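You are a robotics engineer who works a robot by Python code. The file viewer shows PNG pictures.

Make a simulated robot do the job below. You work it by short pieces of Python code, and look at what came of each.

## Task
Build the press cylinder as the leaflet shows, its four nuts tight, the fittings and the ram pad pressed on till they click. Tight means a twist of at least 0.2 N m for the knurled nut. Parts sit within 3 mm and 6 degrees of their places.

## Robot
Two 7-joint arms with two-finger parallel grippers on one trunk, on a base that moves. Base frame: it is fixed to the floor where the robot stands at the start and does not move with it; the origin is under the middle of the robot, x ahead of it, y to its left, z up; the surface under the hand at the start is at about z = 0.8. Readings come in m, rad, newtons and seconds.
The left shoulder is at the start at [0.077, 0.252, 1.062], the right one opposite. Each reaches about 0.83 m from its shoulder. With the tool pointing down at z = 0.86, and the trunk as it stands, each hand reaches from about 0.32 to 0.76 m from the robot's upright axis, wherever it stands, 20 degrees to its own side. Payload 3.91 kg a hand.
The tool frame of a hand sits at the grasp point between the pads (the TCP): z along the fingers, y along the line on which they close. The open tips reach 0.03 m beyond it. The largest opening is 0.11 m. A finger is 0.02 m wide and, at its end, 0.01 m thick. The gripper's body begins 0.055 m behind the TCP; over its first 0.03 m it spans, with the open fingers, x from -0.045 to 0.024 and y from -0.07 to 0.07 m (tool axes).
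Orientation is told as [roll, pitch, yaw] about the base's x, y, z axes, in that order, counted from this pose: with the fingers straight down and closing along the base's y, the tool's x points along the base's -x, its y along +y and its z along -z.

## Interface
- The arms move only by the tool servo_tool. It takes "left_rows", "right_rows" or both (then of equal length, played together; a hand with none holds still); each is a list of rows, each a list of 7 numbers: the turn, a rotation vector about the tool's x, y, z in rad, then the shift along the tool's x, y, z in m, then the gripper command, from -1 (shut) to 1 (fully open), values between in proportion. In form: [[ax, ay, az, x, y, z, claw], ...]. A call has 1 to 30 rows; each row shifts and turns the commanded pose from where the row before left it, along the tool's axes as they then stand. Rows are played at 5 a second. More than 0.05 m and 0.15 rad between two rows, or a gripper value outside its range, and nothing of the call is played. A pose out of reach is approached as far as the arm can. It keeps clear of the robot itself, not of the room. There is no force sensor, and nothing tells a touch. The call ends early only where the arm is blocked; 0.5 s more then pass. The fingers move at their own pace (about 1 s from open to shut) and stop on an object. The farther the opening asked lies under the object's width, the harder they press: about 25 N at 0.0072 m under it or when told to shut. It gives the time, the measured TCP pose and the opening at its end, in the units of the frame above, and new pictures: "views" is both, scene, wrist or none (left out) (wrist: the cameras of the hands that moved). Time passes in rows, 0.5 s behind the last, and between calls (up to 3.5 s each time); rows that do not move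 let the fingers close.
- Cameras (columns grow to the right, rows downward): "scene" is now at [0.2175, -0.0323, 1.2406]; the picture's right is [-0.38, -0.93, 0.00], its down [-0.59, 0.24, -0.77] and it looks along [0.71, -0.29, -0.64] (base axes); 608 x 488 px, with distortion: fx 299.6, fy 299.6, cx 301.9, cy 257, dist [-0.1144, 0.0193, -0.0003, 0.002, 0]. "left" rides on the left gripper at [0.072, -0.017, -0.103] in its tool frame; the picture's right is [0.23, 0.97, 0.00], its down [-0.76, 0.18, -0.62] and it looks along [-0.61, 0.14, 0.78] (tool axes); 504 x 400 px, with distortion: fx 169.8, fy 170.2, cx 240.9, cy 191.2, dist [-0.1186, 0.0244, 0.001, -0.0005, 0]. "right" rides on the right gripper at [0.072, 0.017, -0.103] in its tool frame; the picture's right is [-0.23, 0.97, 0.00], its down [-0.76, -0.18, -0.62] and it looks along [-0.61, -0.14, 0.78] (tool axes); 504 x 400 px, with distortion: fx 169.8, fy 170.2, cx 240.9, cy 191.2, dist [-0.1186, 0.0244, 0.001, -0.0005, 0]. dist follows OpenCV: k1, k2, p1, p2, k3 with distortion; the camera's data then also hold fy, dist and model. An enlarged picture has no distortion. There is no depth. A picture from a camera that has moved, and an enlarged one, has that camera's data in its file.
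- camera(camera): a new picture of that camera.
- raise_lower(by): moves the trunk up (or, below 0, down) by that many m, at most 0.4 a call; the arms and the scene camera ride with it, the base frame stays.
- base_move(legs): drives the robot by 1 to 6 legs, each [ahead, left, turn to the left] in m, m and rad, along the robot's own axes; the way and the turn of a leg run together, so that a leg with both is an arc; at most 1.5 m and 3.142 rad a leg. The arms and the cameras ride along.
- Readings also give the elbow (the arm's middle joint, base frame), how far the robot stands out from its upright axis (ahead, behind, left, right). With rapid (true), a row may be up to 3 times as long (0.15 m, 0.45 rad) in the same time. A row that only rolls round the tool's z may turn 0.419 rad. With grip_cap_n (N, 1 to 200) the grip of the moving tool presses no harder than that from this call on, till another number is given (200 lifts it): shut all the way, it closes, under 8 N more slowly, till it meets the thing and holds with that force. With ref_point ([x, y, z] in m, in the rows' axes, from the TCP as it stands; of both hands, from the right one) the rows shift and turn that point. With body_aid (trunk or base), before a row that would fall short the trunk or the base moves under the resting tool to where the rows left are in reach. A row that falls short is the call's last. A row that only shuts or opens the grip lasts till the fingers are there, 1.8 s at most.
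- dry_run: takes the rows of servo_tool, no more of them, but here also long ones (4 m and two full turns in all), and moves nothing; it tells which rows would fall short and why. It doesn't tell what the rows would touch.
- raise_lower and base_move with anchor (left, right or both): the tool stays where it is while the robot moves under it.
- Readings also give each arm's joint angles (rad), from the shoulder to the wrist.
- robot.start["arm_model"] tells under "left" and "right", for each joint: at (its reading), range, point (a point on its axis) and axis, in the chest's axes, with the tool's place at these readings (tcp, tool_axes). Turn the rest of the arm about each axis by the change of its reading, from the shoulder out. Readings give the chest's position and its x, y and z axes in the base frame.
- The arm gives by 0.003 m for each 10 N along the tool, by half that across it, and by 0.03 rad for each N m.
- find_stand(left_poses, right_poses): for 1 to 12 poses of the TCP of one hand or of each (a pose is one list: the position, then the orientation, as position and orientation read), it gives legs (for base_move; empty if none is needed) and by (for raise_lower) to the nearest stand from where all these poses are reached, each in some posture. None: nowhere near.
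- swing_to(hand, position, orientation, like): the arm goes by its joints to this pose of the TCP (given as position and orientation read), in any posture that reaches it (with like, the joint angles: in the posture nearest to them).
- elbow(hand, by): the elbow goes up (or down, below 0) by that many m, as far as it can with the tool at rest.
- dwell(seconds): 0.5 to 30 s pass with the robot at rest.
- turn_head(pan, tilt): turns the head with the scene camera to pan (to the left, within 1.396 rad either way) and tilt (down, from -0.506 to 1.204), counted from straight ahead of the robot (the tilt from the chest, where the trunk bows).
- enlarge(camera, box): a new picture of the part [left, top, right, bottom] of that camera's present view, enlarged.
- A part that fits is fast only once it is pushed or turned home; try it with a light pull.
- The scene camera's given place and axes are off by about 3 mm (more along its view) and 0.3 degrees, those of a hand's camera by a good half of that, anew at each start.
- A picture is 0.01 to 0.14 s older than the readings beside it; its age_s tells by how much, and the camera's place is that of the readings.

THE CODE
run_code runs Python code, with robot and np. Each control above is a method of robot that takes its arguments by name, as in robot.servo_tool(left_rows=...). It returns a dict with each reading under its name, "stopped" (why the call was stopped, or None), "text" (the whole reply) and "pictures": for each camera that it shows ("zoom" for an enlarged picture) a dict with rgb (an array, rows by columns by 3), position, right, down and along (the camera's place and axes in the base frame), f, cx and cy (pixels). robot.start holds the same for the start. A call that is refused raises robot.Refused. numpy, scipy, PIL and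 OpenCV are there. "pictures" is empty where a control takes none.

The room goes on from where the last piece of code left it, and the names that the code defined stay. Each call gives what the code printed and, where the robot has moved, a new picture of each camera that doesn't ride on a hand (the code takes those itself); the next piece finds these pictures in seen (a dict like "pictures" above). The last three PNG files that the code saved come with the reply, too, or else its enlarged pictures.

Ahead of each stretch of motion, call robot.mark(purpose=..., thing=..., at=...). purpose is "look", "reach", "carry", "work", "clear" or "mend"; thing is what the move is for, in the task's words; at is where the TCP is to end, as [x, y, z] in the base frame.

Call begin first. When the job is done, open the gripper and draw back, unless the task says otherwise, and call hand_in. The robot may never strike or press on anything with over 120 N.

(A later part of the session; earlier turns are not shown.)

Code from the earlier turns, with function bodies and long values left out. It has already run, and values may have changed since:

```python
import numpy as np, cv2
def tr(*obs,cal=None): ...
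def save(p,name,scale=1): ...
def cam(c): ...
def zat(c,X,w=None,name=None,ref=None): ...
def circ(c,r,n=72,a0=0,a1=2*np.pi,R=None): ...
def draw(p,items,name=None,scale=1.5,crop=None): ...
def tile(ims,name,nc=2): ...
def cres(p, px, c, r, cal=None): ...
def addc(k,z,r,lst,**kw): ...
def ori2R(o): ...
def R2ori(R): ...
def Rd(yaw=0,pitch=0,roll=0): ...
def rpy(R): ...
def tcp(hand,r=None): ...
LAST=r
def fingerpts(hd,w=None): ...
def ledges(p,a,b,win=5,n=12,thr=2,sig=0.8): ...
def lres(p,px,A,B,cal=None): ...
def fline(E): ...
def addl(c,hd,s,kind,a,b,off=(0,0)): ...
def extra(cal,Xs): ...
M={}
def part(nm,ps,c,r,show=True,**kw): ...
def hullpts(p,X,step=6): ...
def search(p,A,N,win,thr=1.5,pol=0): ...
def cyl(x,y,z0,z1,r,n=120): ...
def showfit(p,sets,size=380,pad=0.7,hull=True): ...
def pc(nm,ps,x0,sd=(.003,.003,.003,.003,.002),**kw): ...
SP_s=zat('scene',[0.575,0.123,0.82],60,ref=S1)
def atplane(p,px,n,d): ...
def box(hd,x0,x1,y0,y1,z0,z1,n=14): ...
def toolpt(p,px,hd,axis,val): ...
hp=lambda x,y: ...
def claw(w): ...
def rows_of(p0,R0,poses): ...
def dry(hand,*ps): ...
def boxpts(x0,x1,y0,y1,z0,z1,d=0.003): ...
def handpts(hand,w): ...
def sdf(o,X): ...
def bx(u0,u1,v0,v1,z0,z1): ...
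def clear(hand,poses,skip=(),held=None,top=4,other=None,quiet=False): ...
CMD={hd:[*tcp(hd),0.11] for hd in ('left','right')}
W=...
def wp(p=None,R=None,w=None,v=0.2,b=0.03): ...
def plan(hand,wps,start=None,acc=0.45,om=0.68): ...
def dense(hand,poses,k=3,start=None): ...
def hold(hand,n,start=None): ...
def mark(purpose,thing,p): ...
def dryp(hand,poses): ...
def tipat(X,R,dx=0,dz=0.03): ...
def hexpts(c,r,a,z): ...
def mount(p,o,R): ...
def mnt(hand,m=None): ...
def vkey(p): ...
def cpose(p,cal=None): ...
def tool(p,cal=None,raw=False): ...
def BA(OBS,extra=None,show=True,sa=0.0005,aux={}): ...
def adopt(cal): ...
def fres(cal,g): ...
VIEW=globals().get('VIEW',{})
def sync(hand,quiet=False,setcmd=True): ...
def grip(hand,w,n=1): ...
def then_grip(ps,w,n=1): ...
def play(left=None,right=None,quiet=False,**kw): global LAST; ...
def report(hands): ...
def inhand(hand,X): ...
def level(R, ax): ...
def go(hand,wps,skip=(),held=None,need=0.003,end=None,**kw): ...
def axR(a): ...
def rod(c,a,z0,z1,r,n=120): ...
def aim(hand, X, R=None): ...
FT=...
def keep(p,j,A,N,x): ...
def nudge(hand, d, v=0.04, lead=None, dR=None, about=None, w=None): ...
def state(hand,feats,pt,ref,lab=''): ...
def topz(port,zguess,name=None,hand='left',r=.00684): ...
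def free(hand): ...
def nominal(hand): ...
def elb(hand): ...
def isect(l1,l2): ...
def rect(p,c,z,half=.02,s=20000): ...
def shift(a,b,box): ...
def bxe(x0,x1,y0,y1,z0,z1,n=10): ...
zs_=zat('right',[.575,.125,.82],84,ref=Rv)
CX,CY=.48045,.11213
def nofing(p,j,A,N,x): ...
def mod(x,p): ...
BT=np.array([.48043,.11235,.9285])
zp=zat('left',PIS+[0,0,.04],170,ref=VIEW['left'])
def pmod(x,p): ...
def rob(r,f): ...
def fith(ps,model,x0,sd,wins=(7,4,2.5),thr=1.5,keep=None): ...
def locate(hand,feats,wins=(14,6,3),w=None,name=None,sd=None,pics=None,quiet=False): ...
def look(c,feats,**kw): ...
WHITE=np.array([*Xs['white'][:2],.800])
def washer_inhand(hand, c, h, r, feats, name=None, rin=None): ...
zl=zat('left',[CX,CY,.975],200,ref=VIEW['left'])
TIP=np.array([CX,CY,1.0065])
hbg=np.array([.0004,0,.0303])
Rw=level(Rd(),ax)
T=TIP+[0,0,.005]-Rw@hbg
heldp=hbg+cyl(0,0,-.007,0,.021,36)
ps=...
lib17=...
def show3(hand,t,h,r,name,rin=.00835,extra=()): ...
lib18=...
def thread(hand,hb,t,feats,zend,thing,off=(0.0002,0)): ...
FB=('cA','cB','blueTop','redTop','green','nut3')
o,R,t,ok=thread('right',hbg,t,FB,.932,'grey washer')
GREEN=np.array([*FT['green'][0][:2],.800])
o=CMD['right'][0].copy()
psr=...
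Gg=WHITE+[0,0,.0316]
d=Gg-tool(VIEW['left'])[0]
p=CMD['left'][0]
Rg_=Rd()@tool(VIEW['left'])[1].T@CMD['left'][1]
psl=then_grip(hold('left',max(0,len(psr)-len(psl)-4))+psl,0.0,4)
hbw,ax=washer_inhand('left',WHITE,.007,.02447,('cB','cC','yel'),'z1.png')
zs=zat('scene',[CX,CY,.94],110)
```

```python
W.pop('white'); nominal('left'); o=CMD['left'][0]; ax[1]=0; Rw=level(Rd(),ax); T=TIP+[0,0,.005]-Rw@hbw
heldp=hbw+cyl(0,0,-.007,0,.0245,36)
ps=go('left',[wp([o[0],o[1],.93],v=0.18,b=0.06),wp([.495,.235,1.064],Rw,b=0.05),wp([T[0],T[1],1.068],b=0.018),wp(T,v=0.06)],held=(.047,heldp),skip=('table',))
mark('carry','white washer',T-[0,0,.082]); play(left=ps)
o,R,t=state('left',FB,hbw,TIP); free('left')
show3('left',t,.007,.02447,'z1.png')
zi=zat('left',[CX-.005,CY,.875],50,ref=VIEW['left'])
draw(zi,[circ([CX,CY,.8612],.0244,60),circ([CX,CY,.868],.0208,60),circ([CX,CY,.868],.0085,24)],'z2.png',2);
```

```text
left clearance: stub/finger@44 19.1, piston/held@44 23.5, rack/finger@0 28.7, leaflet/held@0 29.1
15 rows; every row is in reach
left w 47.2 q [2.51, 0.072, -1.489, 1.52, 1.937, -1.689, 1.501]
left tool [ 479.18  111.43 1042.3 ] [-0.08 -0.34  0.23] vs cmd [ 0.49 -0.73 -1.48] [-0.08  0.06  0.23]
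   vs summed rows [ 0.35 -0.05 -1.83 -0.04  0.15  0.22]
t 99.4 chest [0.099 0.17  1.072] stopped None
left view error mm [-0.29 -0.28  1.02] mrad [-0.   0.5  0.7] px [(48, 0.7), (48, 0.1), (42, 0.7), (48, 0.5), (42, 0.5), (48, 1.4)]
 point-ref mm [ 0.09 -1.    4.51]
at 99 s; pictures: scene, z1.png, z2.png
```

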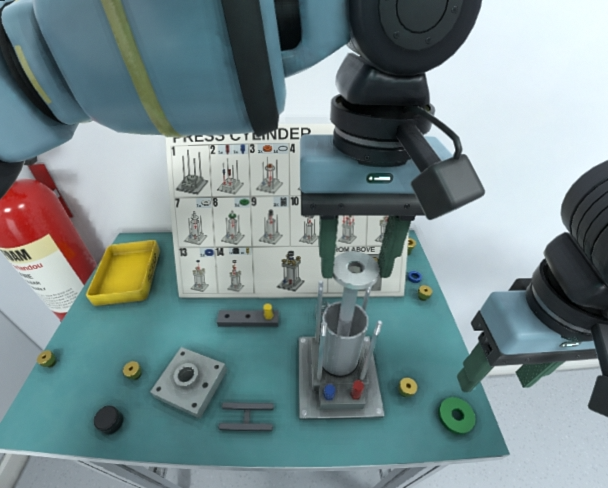

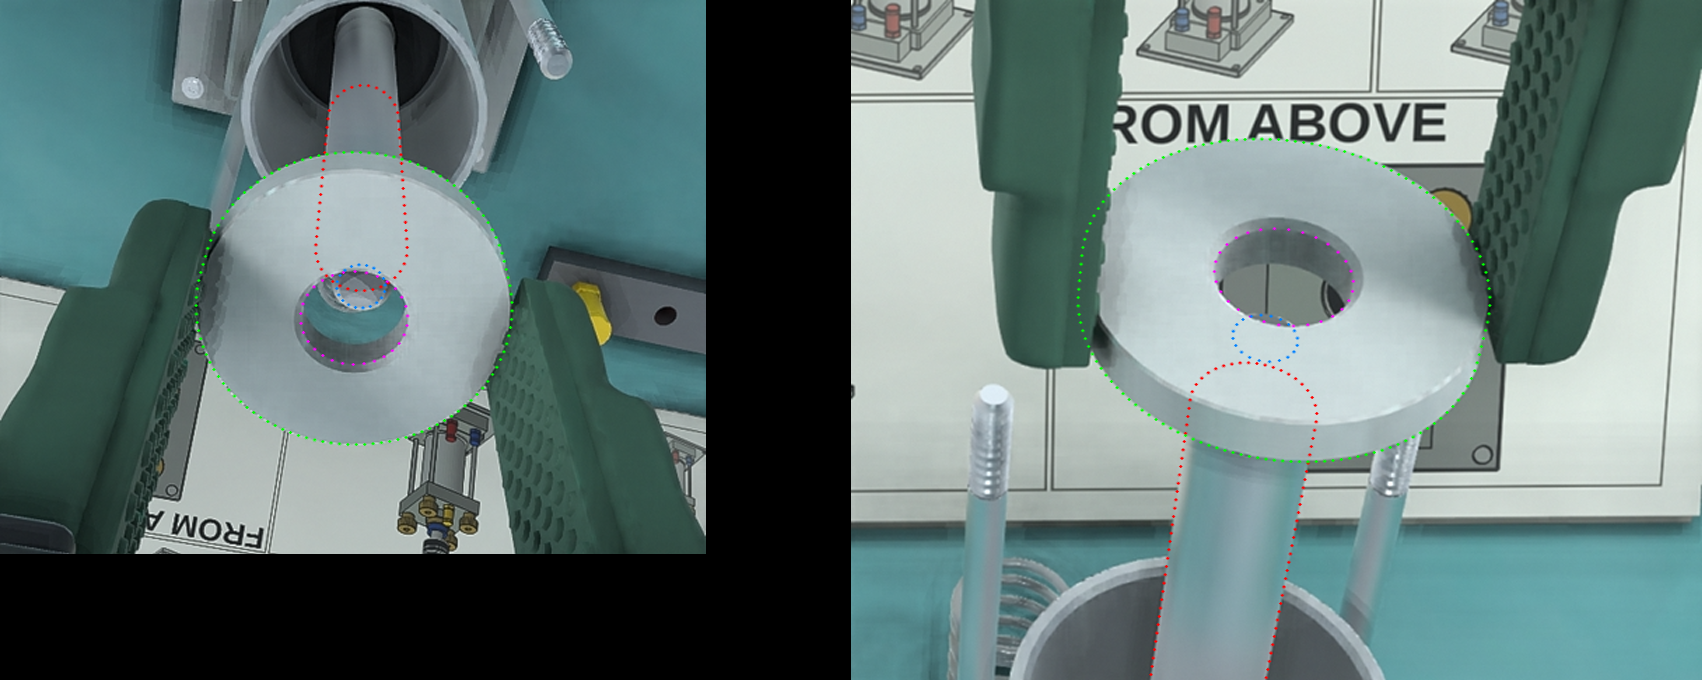

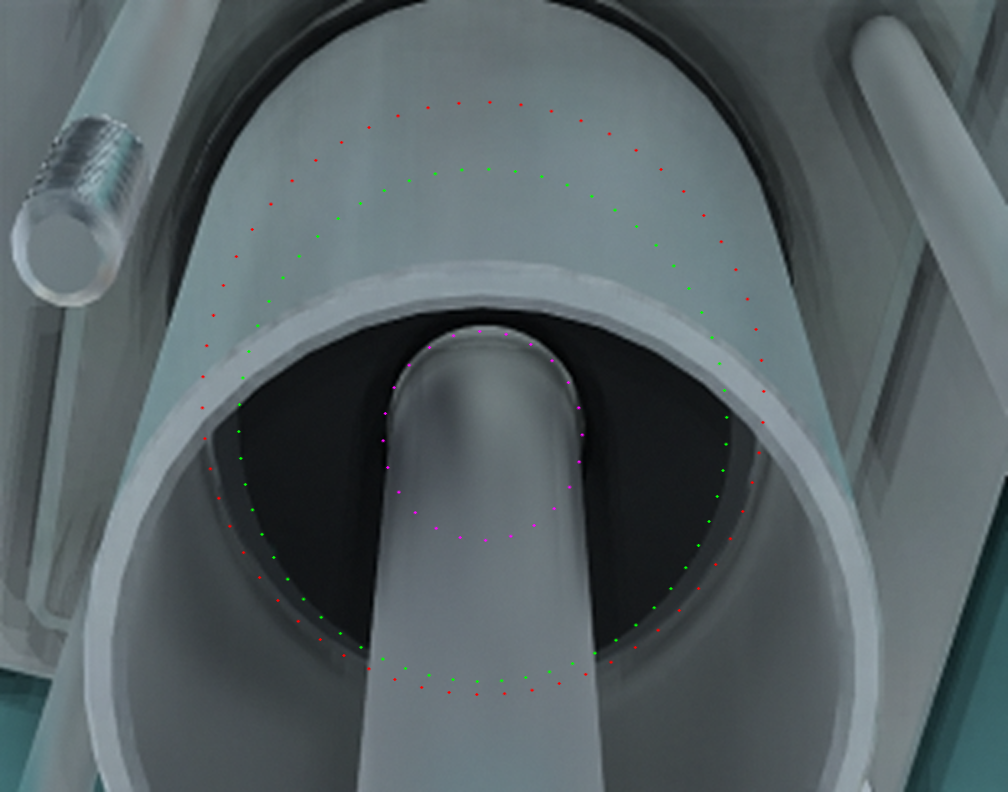

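```python
o,R,t,ok=thread('left',hbw,t,FB,.9292,'white washer',off=(0,0)); print(ok)
show3('left',t,.007,.02447,'z1.png',extra=[circ(BT,.025)]);
```

```text
left w 46.9 q [2.475, 0.084, -1.51, 1.559, 1.904, -1.658, 1.515]
left tool [ 478.91  112.83 1020.95] [-0.08 -0.45  0.33] vs cmd [ 0.32 -0.32  0.17] [-0.08 -0.06  0.33]
   vs summed rows [ 0.14  0.37 -0.17 -0.03  0.04  0.33]
t 100.6 chest [0.099 0.17  1.072] stopped None
left view error mm [-0.14 -0.06  0.84] mrad [-0.   0.3 -0.7] px [(48, 0.3), (48, 0.3), (44, 0.7), (48, 0.2), (48, 0.2), (48, 1.6)]
 point-ref mm [0.09 0.53 1.49]
left w 46.9 q [2.393, 0.096, -1.588, 1.634, 1.822, -1.56, 1.55]
left tool [478.93 114.64 961.02] [-0.1  -0.35  0.28] vs cmd [0.4  1.8  0.53] [-0.1   0.04  0.28]
   vs summed rows [ 0.12  2.54  0.18 -0.05  0.14  0.28]
t 102.1 chest [0.099 0.17  1.072] stopped None
left view error mm [-0.22 -1.18  0.14] mrad [-0.7 -0.   0.6] px [(48, 0.3), (48, 0.2), (48, 0.5), (47, 0.7), (48, 0.3), (48, 1.6)]
 point-ref mm [-0.    1.21 -0.34]
True
at 102 s; pictures: scene, z1.png
```

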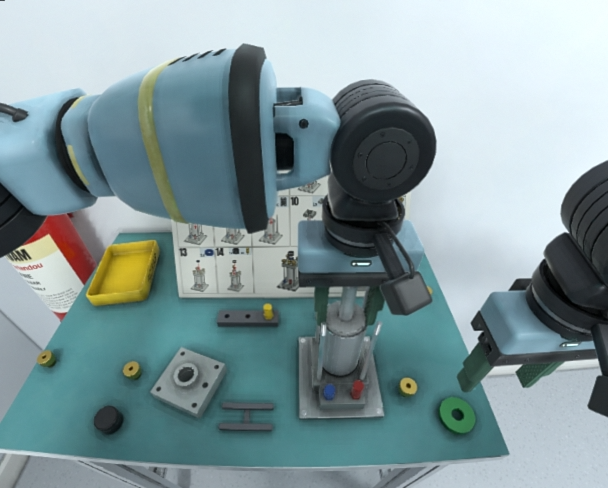

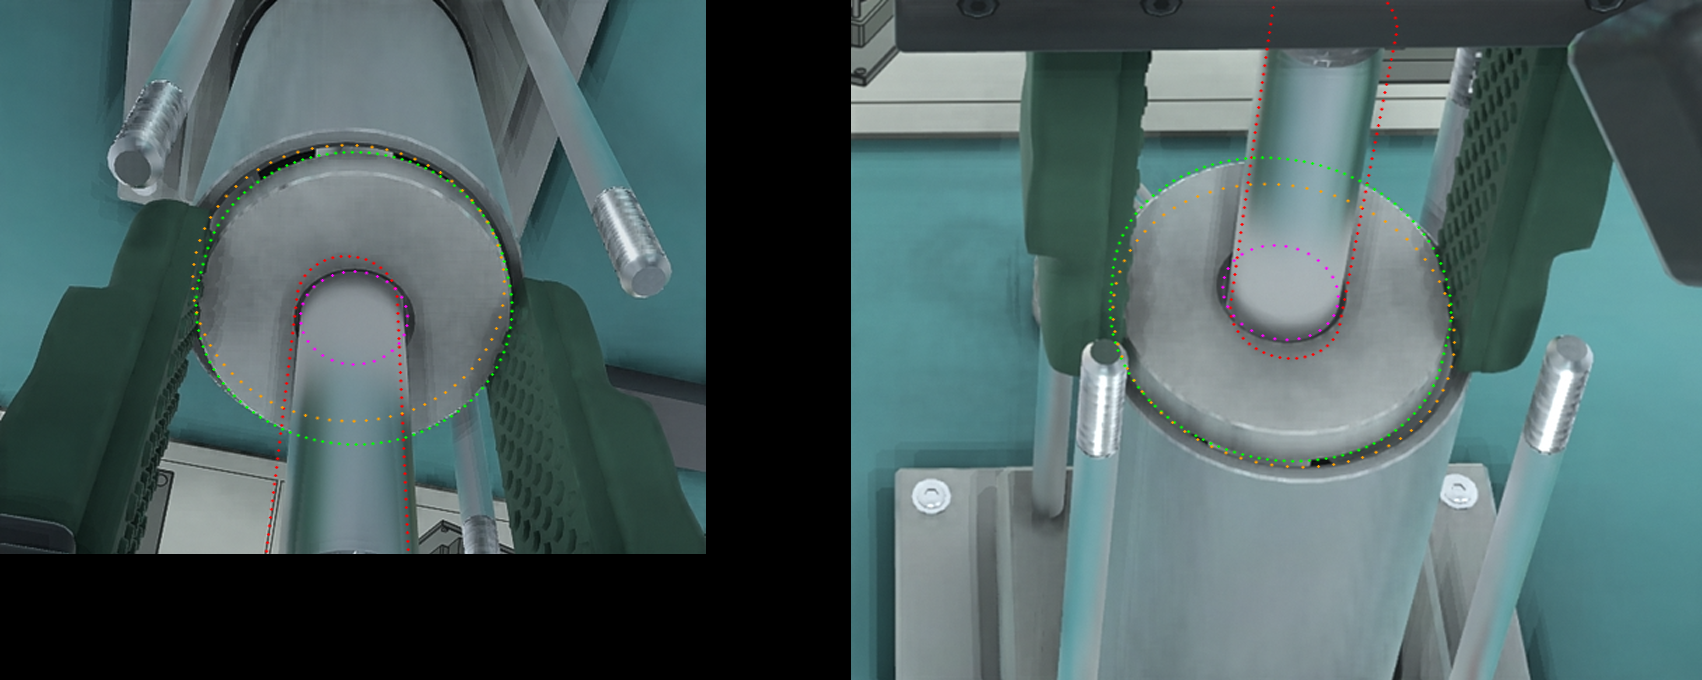

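```python
Xs_,e_=tr((SP_s,265,208),(zl,(1010-790)/1.3,322/1.3)); print(Xs_,e_)
ims=[]; pc('springC',[zs_,SP_s,zl,zp],[Xs_[0],Xs_[1],.801,Xs_[2],.0125],sd=(.002,.002,.001,.002,.001),wins=(8,5,3)); tile(ims,'z3.png',4)
x=M['springC']; SPR=np.array([x[0],x[1],.8]); W['spring']=('c',x[0],x[1],.8,x[3]+.001,x[4])
for hd,yaws in (('left',(-90,-75,-60,-45)),('right',(45,60,75,90))):
  for yaw in yaws:
    for pit in (0,-15):
        R=Rd(yaw,pit); print(yaw,pit,end=' '); clear(hd,[(tipat([*SPR[:2],.822],R)+[0,0,dz],R,0.038) for dz in (0,.02,.04,.06,.08,.1,.13,.16)],skip=('spring','table'),top=3)
```

```text
[0.573  0.1292 0.832 ] [0.21 0.21]
springC [574.16 129.29 801.28 831.82  12.42] 0.41
-90 0 left clearance: rodBL/house@0 4.6, barrel/house@0 9.6, plate/finger@0 19.7
-90 -15 left clearance: rodBL/house@0 4.6, barrel/rail@0 14.4, plate/finger@0 17.9
-75 0 left clearance: rodBL/house@0 2.1, barrel/house@0 10.9, rodBR/house@0 15.4
-75 -15 left clearance: rodBL/house@0 -0.9, barrel/house@0 10.9, plate/finger@0 16.8
-60 0 left clearance: barrel/house@0 6.6, rodBL/cam@0 9.0, plate/finger@0 19.0
-60 -15 left clearance: rodBL/rail@0 -2.8, barrel/house@0 5.7, plate/finger@0 17.2
-45 0 left clearance: rodBL/cam@0 -2.1, barrel/house@0 9.4, rodBR/house@0 19.4
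-45 -15 left clearance: barrel/house@0 -5.5, rodBL/flange@0 -2.1, piston/flange@0 12.8
45 0 right clearance: rodBR/cam@0 -2.5, piston/cam@0 7.0, rodBL/house@0 9.0
45 -15 right clearance: barrel/cam@0 -7.9, rodBR/cam@0 -2.7, piston/flange@0 -2.4
60 0 right clearance: rodBR/cam@0 -1.4, rodBL/house@0 2.4, barrel/house@0 13.1
60 -15 right clearance: barrel/house@0 -8.0, rodBR/flange@0 -2.1, rodBL/house@0 2.4
75 0 right clearance: rodBL/house@0 5.8, barrel/house@0 6.4, rodBR/cam@0 7.2
75 -15 right clearance: rodBR/house@0 1.5, barrel/house@0 2.0, rodBL/house@0 5.7
90 0 right clearance: rodBL/house@0 4.6, barrel/house@0 9.6, plate/finger@0 19.7
90 -15 right clearance: rodBR/house@0 4.6, barrel/house@0 9.6, rodBL/rail@0 12.5
at 102 s; pictures: z3.png
```

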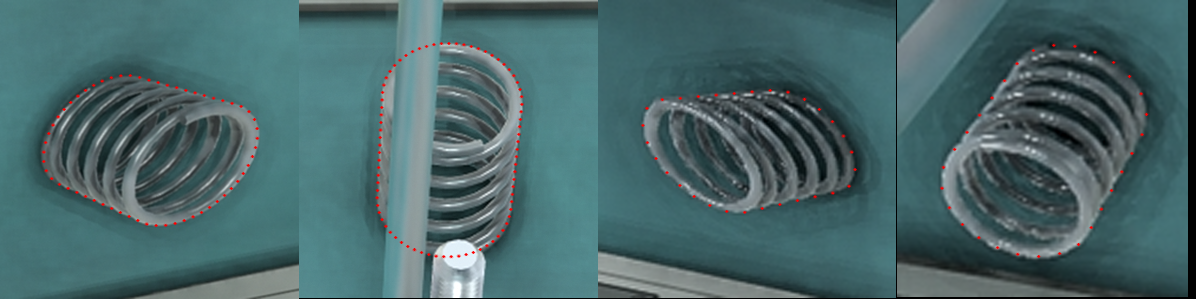

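```python
res=[]
for yaw in (-125,-120,-115,-110,-100,-90,-62,-58,-55,-52):
    for pit in (-6,0,6,12):
        R=Rd(yaw,pit); c=clear('left',[(tipat([*SPR[:2],.818],R)+[0,0,dz],R,0.038) for dz in (0,.02,.04,.06,.08,.1,.13,.16)],skip=('spring','table'),top=2,quiet=True)
        res.append((round(c[0][1][0]*1e3,1),yaw,pit,c[0][0],c[0][1][1]))
for r_ in sorted(res)[::-1][:10]: print(r_)
```

```text
(np.float64(10.3), -125, -6, 'rodBL', 'rail')
(np.float64(8.1), -62, 12, 'rodBL', 'cam')
(np.float64(8.1), -62, 6, 'rodBL', 'cam')
(np.float64(7.0), -62, 0, 'barrel', 'house')
(np.float64(6.5), -120, -6, 'rodBL', 'house')
(np.float64(6.3), -58, 0, 'barrel', 'house')
(np.float64(5.9), -100, 0, 'rodBL', 'house')
(np.float64(5.8), -100, -6, 'rodBL', 'house')
(np.float64(5.2), -58, 12, 'rodBL', 'cam')
(np.float64(5.2), -58, 6, 'rodBL', 'cam')
at 102 s; pictures: none, as the robot has not moved
```

```python
mark('carry','white washer',tool(VIEW['left'])[0]+[0,-.001,-.0007])
play(left=nudge('left',[0,-.0009,-.0006],v=0.01)); o,R,t=state('left',FB,hbw,BT)
assert np.hypot(*(t-BT)[:2])<0.001
nominal('left'); o=CMD['left'][0].copy(); Rs=Rd(-62)
psl=go('left',[wp(o+[0,0,.0003],w=0.056,b=0.0003),wp(o+[0,0,.103],v=0.16,b=0.02),wp([.53,.335,1.045],Rs,0.038)],skip=('piston','stub','barrel'))
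clear('left',dense('left',psl)[4:],top=3)
look('right',('green','redTop','blueTop','nut3')); Gg=GREEN+[0,0,.0325]
d=Gg-tool(VIEW['right'])[0]; p=CMD['right'][0]; Rg_=Rd()@tool(VIEW['right'])[1].T@CMD['right'][1]
psr=go('right',[wp(p+d*[1,1,.85],Rg_,v=0.15,b=0.005),wp(p+d,v=0.04)],skip=('green','table'))
psr=then_grip(hold('right',max(0,len(psl)-len(psr)-4))+psr,0.0,4)
mark('reach','green washer',Gg); play(left=psl,right=psr); free('left')
hbw,ax=washer_inhand('right',GREEN,.009,.02445,('nut3','redTop','blueTop'),'z1.png')
zs=zat('scene',[CX,CY,.94],110); save(zs,'z2.png')
```

```text
left w 46.9 q [2.393, 0.093, -1.588, 1.632, 1.822, -1.56, 1.55]
left tool [478.54 113.36 960.95] [-0.01 -0.36  0.27] vs cmd [0.   1.43 1.06] [-0.01  0.04  0.27]
   vs summed rows [-0.28  2.17  0.71  0.03  0.13  0.26]
t 102.5 chest [0.099 0.17  1.072] stopped None
left view error mm [-0.02 -0.99  0.07] mrad [-1.  -0.1  0.1] px [(48, 0.2), (48, 0.4), (48, 0.4), (48, 0.4), (48, 0.4), (48, 1.7)]
 point-ref mm [-0.16 -0.13  0.23]
left clearance: rodFL/finger@8 15.0, rodFR/finger@7 15.0, rodBR/finger@7 18.6, rodBL/finger@11 18.6
17 rows; every row is in reach
left clearance: barrel/finger@0 2.1, piston/finger@0 5.9, stub/rail@0 7.5
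right view error mm [-1.17 -0.47 -0.37] mrad [-0.5  1.4  0. ] px [(47, 0.2), (46, 0.9), (46, 0.4), (41, 0.4)]
right clearance: nut3/finger@20 22.2, plate/finger@20 57.5
7 rows; every row is in reach
left w 38.0 q [2.468, 0.654, -1.494, 1.758, 1.892, -1.787, 0.079]
left tool [ 530.2   336.32 1045.67] [  0.    -0.45 -61.86] vs cmd [0.2  1.32 0.67] [-0.39 -0.21  0.14]
   vs summed rows [ 0.09  1.9   0.37 -0.35 -0.11  0.14]
right w 47.9 q [2.114, 0.974, -1.703, 2.381, -1.682, 1.475, -1.742]
right tool [401.26 -47.13 832.89] [0.13 0.06 0.15] vs cmd [-0.51 -0.72 -1.16] [0.19 0.18 0.25]
   vs summed rows [ 0.15 -0.56 -0.89  0.17  0.19  0.28]
t 106.7 chest [0.096 0.169 1.075] stopped None
right view error mm [-0.27  0.35 -0.22] mrad [0.3 0.2 0.2] px [(42, 0.6), (47, 2.2), (34, 0.4)]
in hand [-0.96 -0.14 32.17] px 0.18 tool z 832.6
at 107 s; pictures: scene, z1.png, z2.png
```

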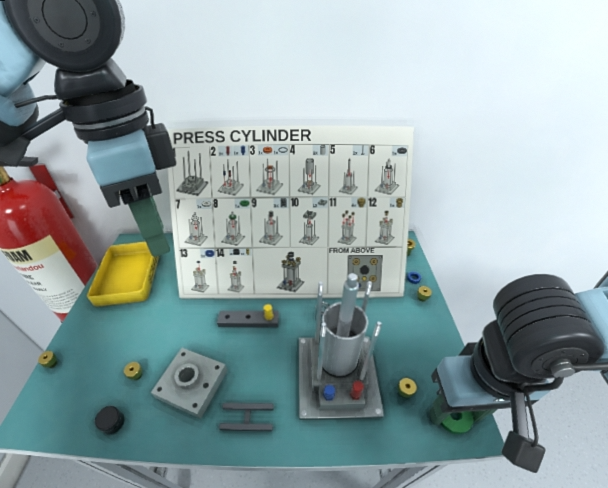

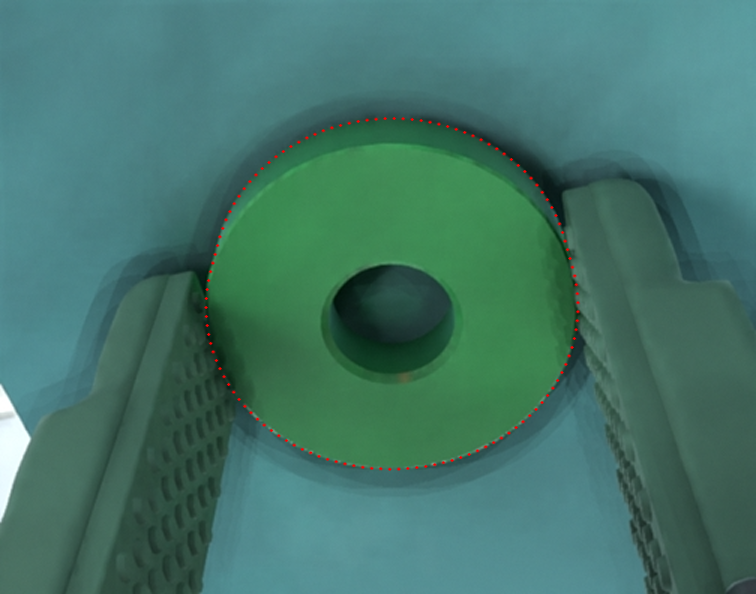

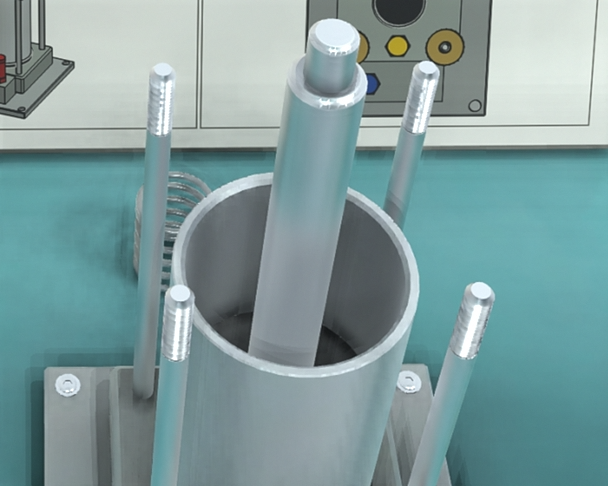

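```python
W.pop('green'); nominal('right'); o=CMD['right'][0]; ax[1]=0; hbw[1]=0; Rw=level(Rd(),ax); T=TIP+[0,0,.005]-Rw@hbw
heldp=hbw+cyl(0,0,-.009,0,.0245,36)
ps=go('right',[wp([o[0],o[1],.92],v=0.18,b=0.06),wp([.46,0.0,1.064],Rw,b=0.05),wp([T[0],T[1],1.068],b=0.018),wp(T,v=0.06)],held=(.048,heldp),skip=('table',))
mark('carry','green washer',T-[0,0,.082]); play(right=ps)
FB=('cA','cB','cP','blueTop','redTop')
o,R,t=state('right',FB+('BT',),hbw,TIP); free('right')
show3('right',t,.009,.02445,'z1.png')
zi=zat('right',[CX-.005,CY,.88],50,ref=VIEW['right'])
draw(zi,[circ([CX,CY,.874],.0244,60),circ([CX,CY,.874],.009,24)],'z2.png',2);
```

```text
right clearance: stub/held@38 19.4, piston/held@38 23.6, nut3/finger@0 26.9, rodFR/finger@38 52.0
13 rows; every row is in reach
right w 47.9 q [2.478, 0.387, -1.463, 1.785, -1.201, 1.726, -1.71]
right tool [ 479.38  111.33 1042.42] [0.02 0.06 0.15] vs cmd [-0.15 -0.8  -1.25] [ 0.02 -0.01  0.15]
   vs summed rows [ 0.18 -0.63 -1.43  0.01 -0.03  0.19]
t 109.7 chest [0.097 0.17  1.074] stopped None
right view error mm [-0.32  0.6  -0.02] mrad [ 1.1  0.1 -0.9] px [(48, 0.3), (48, 0.4), (48, 0.4), (47, 0.7), (48, 0.5), (26, 0.3)]
 point-ref mm [-0.49 -0.1   3.7 ]
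at 110 s; pictures: scene, z1.png, z2.png
```

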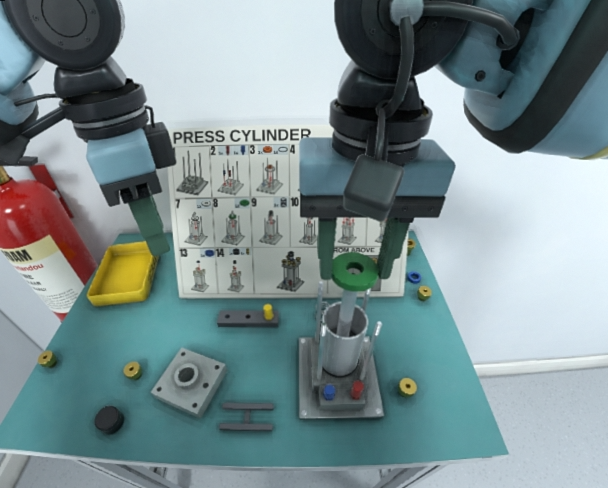

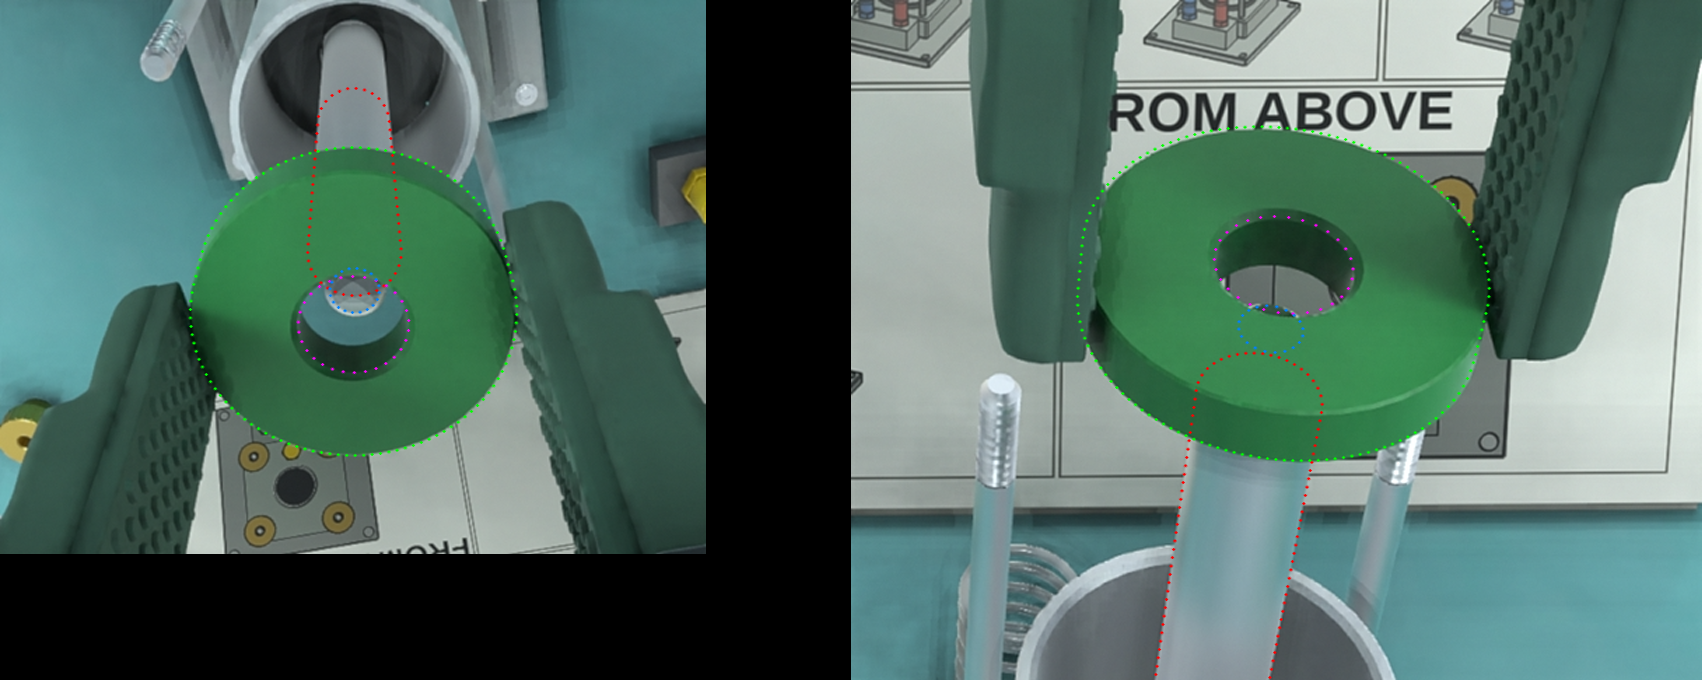

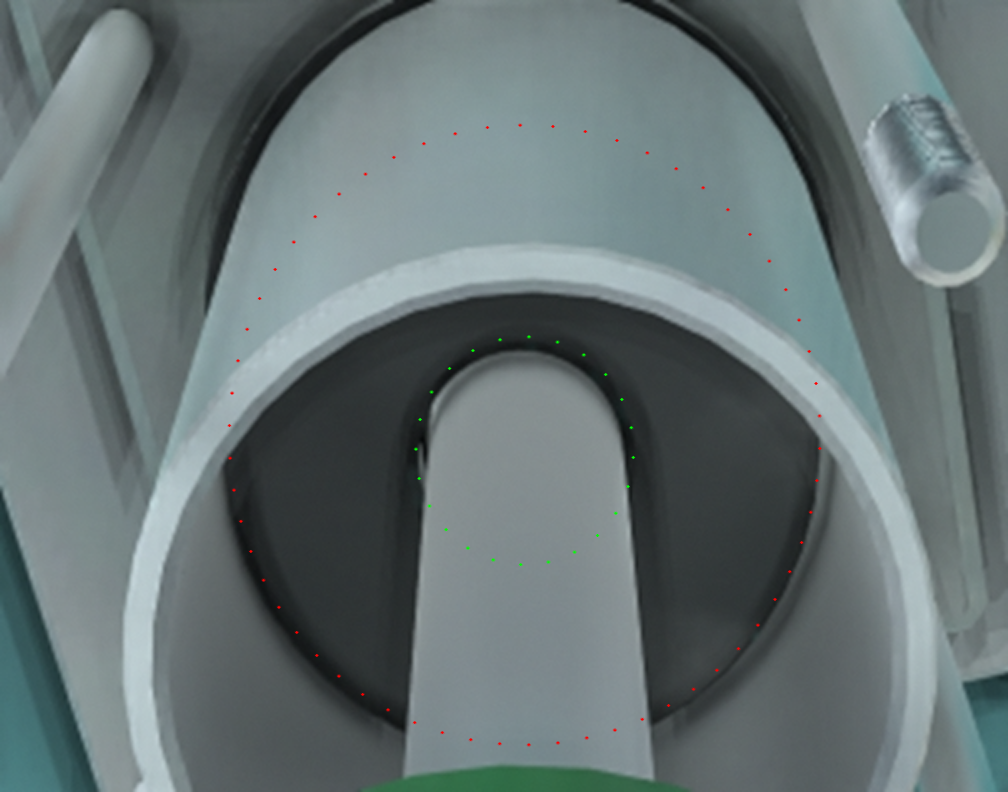

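```python
o,R,t,ok=thread('right',hbw,t,FB,.9296,'green washer',off=(0.0001,0.0001)); print(ok); e=t-BT
if ok and np.hypot(*e[:2])>.0007:
    play(right=nudge('right',[-e[0]*.8,-e[1]*.8,-max(0,e[2]-.0002)],v=0.01)); o,R,t=state('right',FB,hbw,BT)
show3('right',t,.009,.02445,'z1.png',extra=[circ(BT,.025)]);
```

```text
right w 47.9 q [2.44, 0.393, -1.482, 1.817, -1.239, 1.695, -1.698]
right tool [ 480.42  111.16 1019.06] [0.02 0.18 0.11] vs cmd [ 0.3  -1.17 -2.41] [0.02 0.12 0.11]
   vs summed rows [ 0.63 -1.01 -2.59  0.    0.1   0.15]
t 110.9 chest [0.097 0.17  1.074] stopped None
right view error mm [-0.62  1.    0.85] mrad [ 2.3  0.6 -0.6] px [(48, 0.3), (48, 0.5), (48, 0.4), (48, 0.4), (47, 0.4)]
 point-ref mm [ 0.01  0.21 -0.34]
right w 47.9 q [2.349, 0.41, -1.553, 1.883, -1.346, 1.606, -1.676]
right tool [480.71 110.82 961.29] [0.08 0.23 0.15] vs cmd [ 0.59 -1.38 -2.13] [0.08 0.16 0.15]
   vs summed rows [ 0.94 -1.24 -2.3   0.06  0.15  0.19]
t 112.4 chest [0.097 0.169 1.075] stopped None
right view error mm [-0.47  0.92  0.09] mrad [ 1.2  0.3 -1. ] px [(48, 0.4), (48, 0.7), (48, 0.5), (48, 0.9), (48, 0.8)]
 point-ref mm [ 0.45 -0.36 -0.44]
True
right w 47.9 q [2.349, 0.41, -1.553, 1.888, -1.346, 1.606, -1.672]
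right tool [479.17 111.99 961.86] [0.13 0.08 0.06] vs cmd [-0.49 -0.6  -1.1 ] [0.13 0.01 0.06]
   vs summed rows [-0.14 -0.46 -1.27  0.12 -0.    0.1 ]
t 113.0 chest [0.097 0.169 1.075] stopped None
right view error mm [-0.24 -0.1  -0.13] mrad [-0.2  0.3 -0.4] px [(48, 0.4), (48, 0.4), (48, 0.4), (48, 0.7), (47, 0.2)]
 point-ref mm [-0.64 -0.44  1.03]
at 113 s; pictures: scene, z1.png
```

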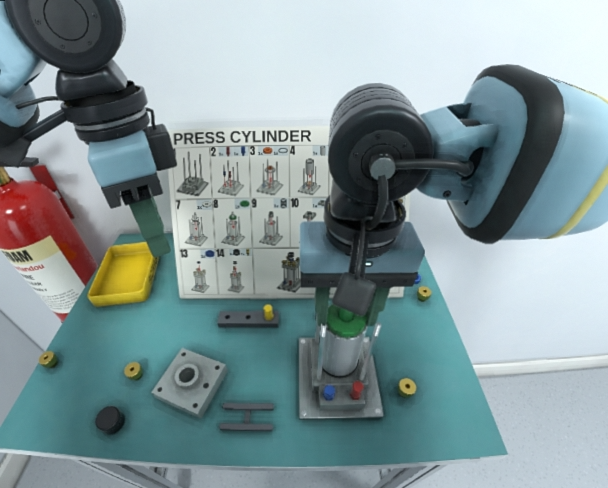

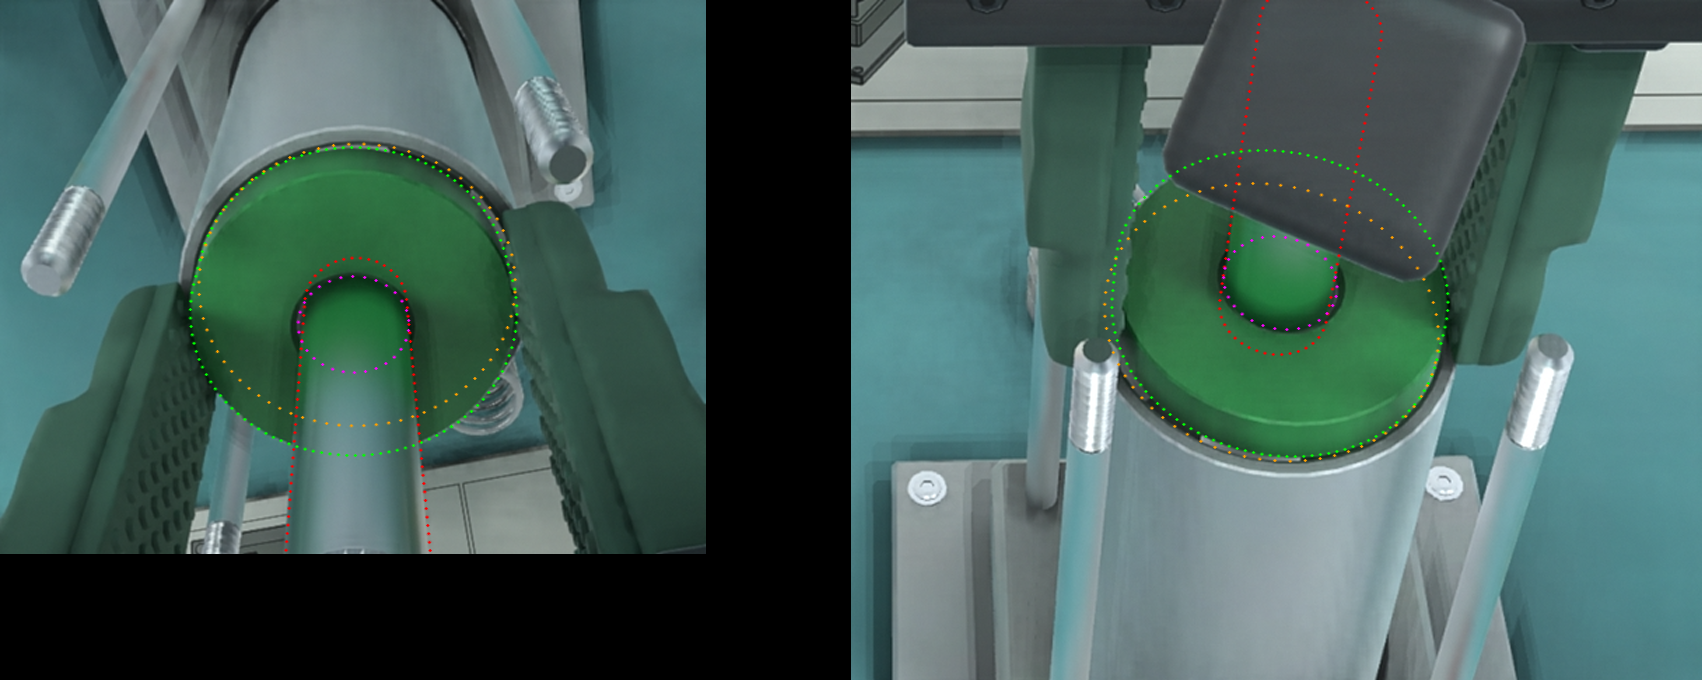

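```python
nominal('right'); o=CMD['right'][0].copy()
psr=go('right',[wp(o+[0,0,.0003],w=0.057,b=0.0003),wp(o+[0,0,.103],v=0.16,b=0.02),wp([.46,-.065,1.055],Rd(),0.036,b=0.04),wp([.455,-.07,.99],v=0.16)],skip=('piston','stub','barrel'))
nominal('left'); Gs=np.array([*SPR[:2],.846])
psl=go('left',[wp(Gs+[0.002,0.01,.15],Rs,0.038,b=0.045),wp(Gs+[0.001,0,.055],v=0.1,b=0.01),wp(Gs+[0.001,0,.04],v=0.06)],need=0.005)
psl=hold('left',8)+psl
for i in range(0,max(len(psl),len(psr)),2): print(round(psl[min(i,len(psl)-1)][0][1]-psr[min(i,len(psr)-1)][0][1],3),end=' ')
mark('reach','spring',Gs); play(left=psl,right=psr); free('left'); free('right')
FT['rackB']=(np.array([.56969,.29376,.812]),.00425,1)
locate('left',[FT[k] for k in ('yel','blueTop','redTop','cB','cA')]); o,R=tool(VIEW['left'])
zq=zat('left',SPR+[0,0,.018],84,ref=VIEW['left']); ims=[]
pc('spring2',[zq],M['springC'],sd=(.002,.002,0,.0005,0),wins=(12,7,4,3)); print('tool',o*1e3,rpy(R))
clear('left',[(o+[0,0,-dz],R,.038) for dz in (0,.01,.02,.03,.04)],skip=('spring',))
zs=zat('scene',[CX+.03,CY,.95],130); tile([draw(zq,[hullpts(zq,cyl(*M['spring2']))[0]],scale=1.2),zs],'z1.png'); save(VIEW['left'],'l.png',2)
```

```text
right clearance: rodFL/finger@9 15.9, rodFR/finger@13 15.9, rodBR/finger@9 17.8, rodBL/finger@4 17.8
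16 rows; every row is in reach
left clearance: rodBL/house@37 14.5, barrel/rail@38 16.1, rodBR/house@38 20.2, spring/finger@38 23.9
13 rows; every row is in reach
0.223 0.223 0.223 0.223 0.246 0.261 0.249 0.214 0.204 0.2 0.199 left w 38.0 q [2.218, 0.07, -1.665, 1.316, 1.679, -1.508, 0.162]
left tool [575.52 131.39 886.08] [ -0.18  -0.1  -62.25] vs cmd [0.35 2.1  0.08] [-0.18  0.11 -0.25]
   vs summed rows [ 0.05  2.93 -0.35 -0.15  0.2  -0.23]
right w 36.9 q [2.374, 0.962, -1.475, 2.135, -1.292, 1.74, -1.953]
right tool [454.51 -70.73 989.11] [0.09 0.05 0.19] vs cmd [-0.49 -0.73 -0.89] [0.09 0.05 0.19]
   vs summed rows [-0.08 -0.62 -1.21  0.07  0.03  0.24]
t 117.9 chest [0.097 0.169 1.075] stopped None
left view error mm [-0.19 -1.86 -1.01] mrad [-1.4  0.1  0.4] px [(48, 0.4), (31, 0.6), (2, 2.5)]
spring2 [574.12 129.34 801.28 831.59  12.42] 0.3
tool [575.3407 129.408  885.1363] [ -0.22  -0.17 -62.22]
left clearance: barrel/house@4 8.5, rodBL/cam@1 12.5, table/finger@4 15.1, plate/finger@4 15.3
at 118 s; pictures: scene, z1.png, l.png
```

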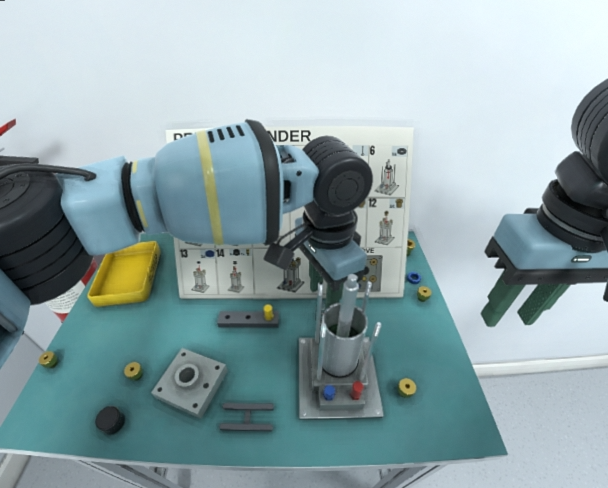

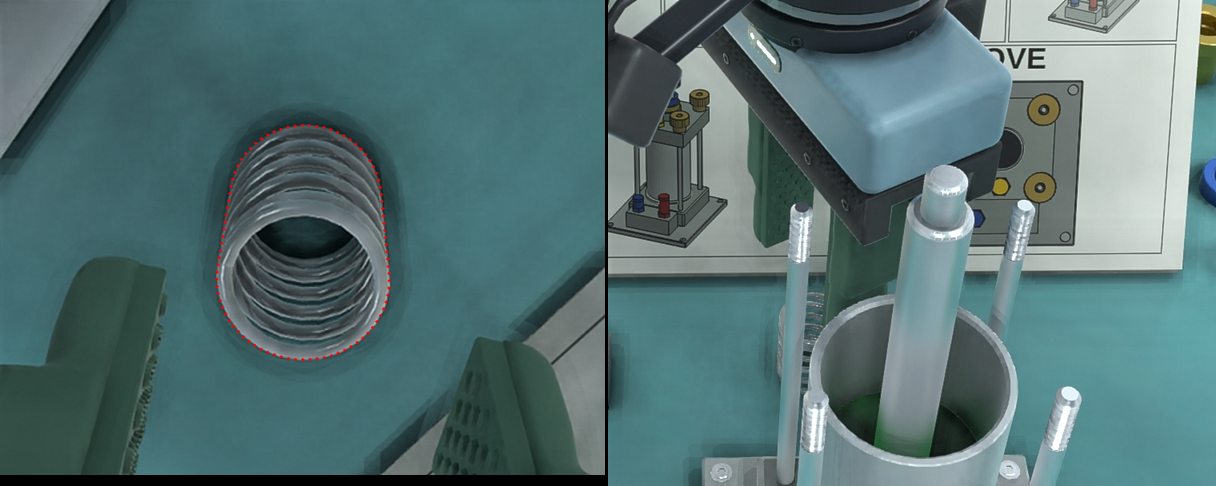

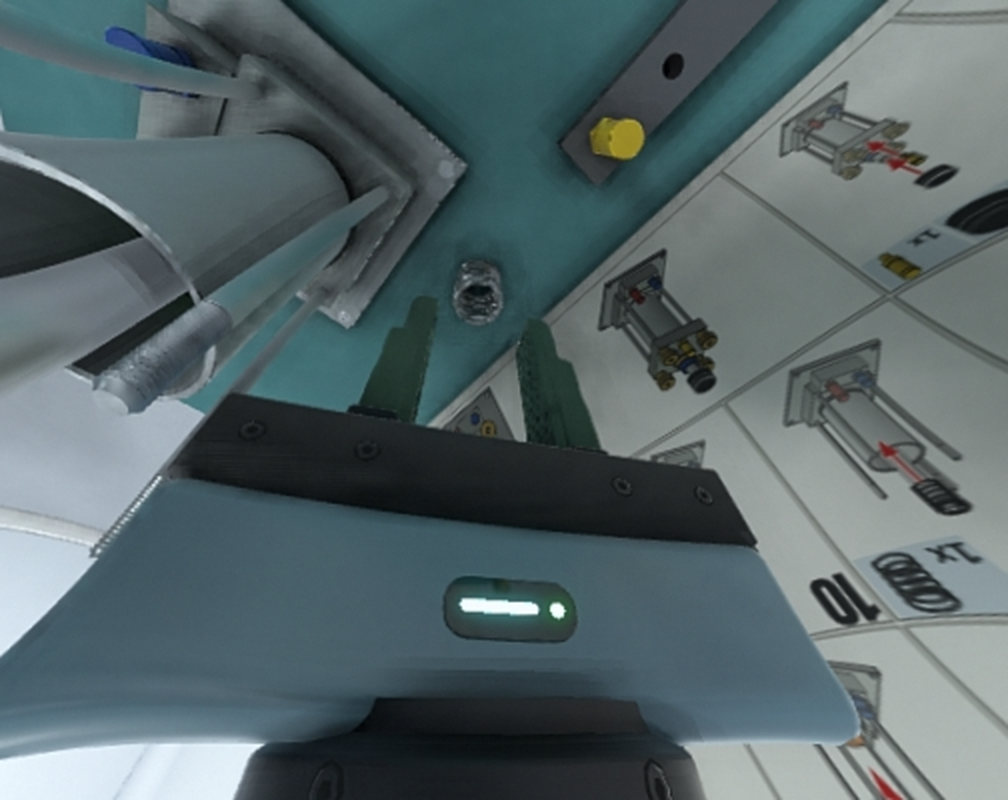

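```python
mark('reach','spring',Gs)
play(left=then_grip(nudge('left',[-.0008,0,-.038],v=0.05,lead=0.5),0.0))
assert 0.021<LAST['left_grip_width']<0.027
locate('left',[FT['yel']]); o,R=tool(VIEW['left'])
zq=zat('left',SPR+[0,0,.018],100,ref=VIEW['left'])
x,D,m=fith([zq],lambda x,p:[cyl(x[0],x[1],x[2]+.0012,x[2]+.0317,.01242)],[o[0]-.0005,o[1],.8],[.002,.002,.0006],wins=(14,8,4,2.5),keep=lambda p,j,A,N,x:np.abs(N[:,1])>0.4)
hbs=(x-o)@R; ax=R.T@[0,0,1.]; print('in hand',hbs*1e3,m); draw(zq,[hullpts(zq,cyl(x[0],x[1],x[2]+.0012,x[2]+.0317,.01242))[0]],'z3.png',1.3)
assert abs(hbs[0])<.003 and abs(hbs[1])<.001 and abs(hbs[2]-.047)<.003
W.pop('spring'); nominal('left'); o=CMD['left'][0]; ax[1]=0; hbs[1]=0; Rw=level(Rs,ax); T=TIP+[0,0,.005]-Rw@hbs
heldp=hbs+cyl(0,0,-.032,0,.0125,24)
ps=go('left',[wp(o+[0.001,0,.06],v=0.1,b=0.02),wp([o[0],o[1],1.082],Rw,v=0.18,b=0.05),wp([T[0],T[1],1.084],b=0.018),wp(T,v=0.06)],held=(.024,heldp),skip=('table',),need=0.005)
mark('carry','spring',T-[0,0,.09]); play(left=ps)
FB=('cA','cB','cP','blueTop','redTop','yel','nut3')
o,R,t=state('left',FB+('BT',),hbs,TIP); free('left')
show3('left',t,.032,.01242,'z1.png',rin=.0103)
zi=zat('left',[CX,CY,.89],50,ref=VIEW['left'])
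draw(zi,[circ([CX,CY,.8835],.0244,60),circ([CX,CY,.8835],.009,24)],'z2.png',1.5);
```

```text
left w 23.8 q [2.157, 0.068, -1.691, 1.319, 1.628, -1.461, 0.169]
left tool [573.9  130.49 848.12] [ -0.12  -0.12 -62.22] vs cmd [-0.46  1.2   0.12] [-0.16  0.05 -0.22]
   vs summed rows [-0.83  2.05 -0.31 -0.13  0.14 -0.2 ]
t 119.8 chest [0.097 0.169 1.075] stopped None
left view error mm [ 0.14 -0.9  -0.32] mrad [-0.6 -0.  -0.2] px [(46, 0.3)]
in hand [ 0.1181  0.1247 48.3702] 0.3052173083614065
left clearance: barrel/house@0 7.3, stub/held@41 8.0, rodBL/cam@0 11.3, piston/held@41 17.5
14 rows; every row is in reach
left w 23.8 q [2.513, 0.065, -1.449, 1.482, 1.941, -1.738, 0.398]
left tool [ 479.76  112.16 1061.01] [ -0.19  -0.13 -62.18] vs cmd [-0.69  0.03  1.14] [-0.07  0.18 -0.18]
   vs summed rows [-0.7   0.77  0.77 -0.05  0.27 -0.17]
t 123.0 chest [0.097 0.169 1.073] stopped None
left view error mm [ 0.44 -0.21  0.14] mrad [-0.1 -0.5 -0.3] px [(48, 0.4), (42, 0.3), (48, 0.4), (47, 0.5), (48, 0.9), (47, 0.1)]
 point-ref mm [-0.35 -0.27  6.3 ]
at 123 s; pictures: scene, z3.png, z1.png, z2.png
```

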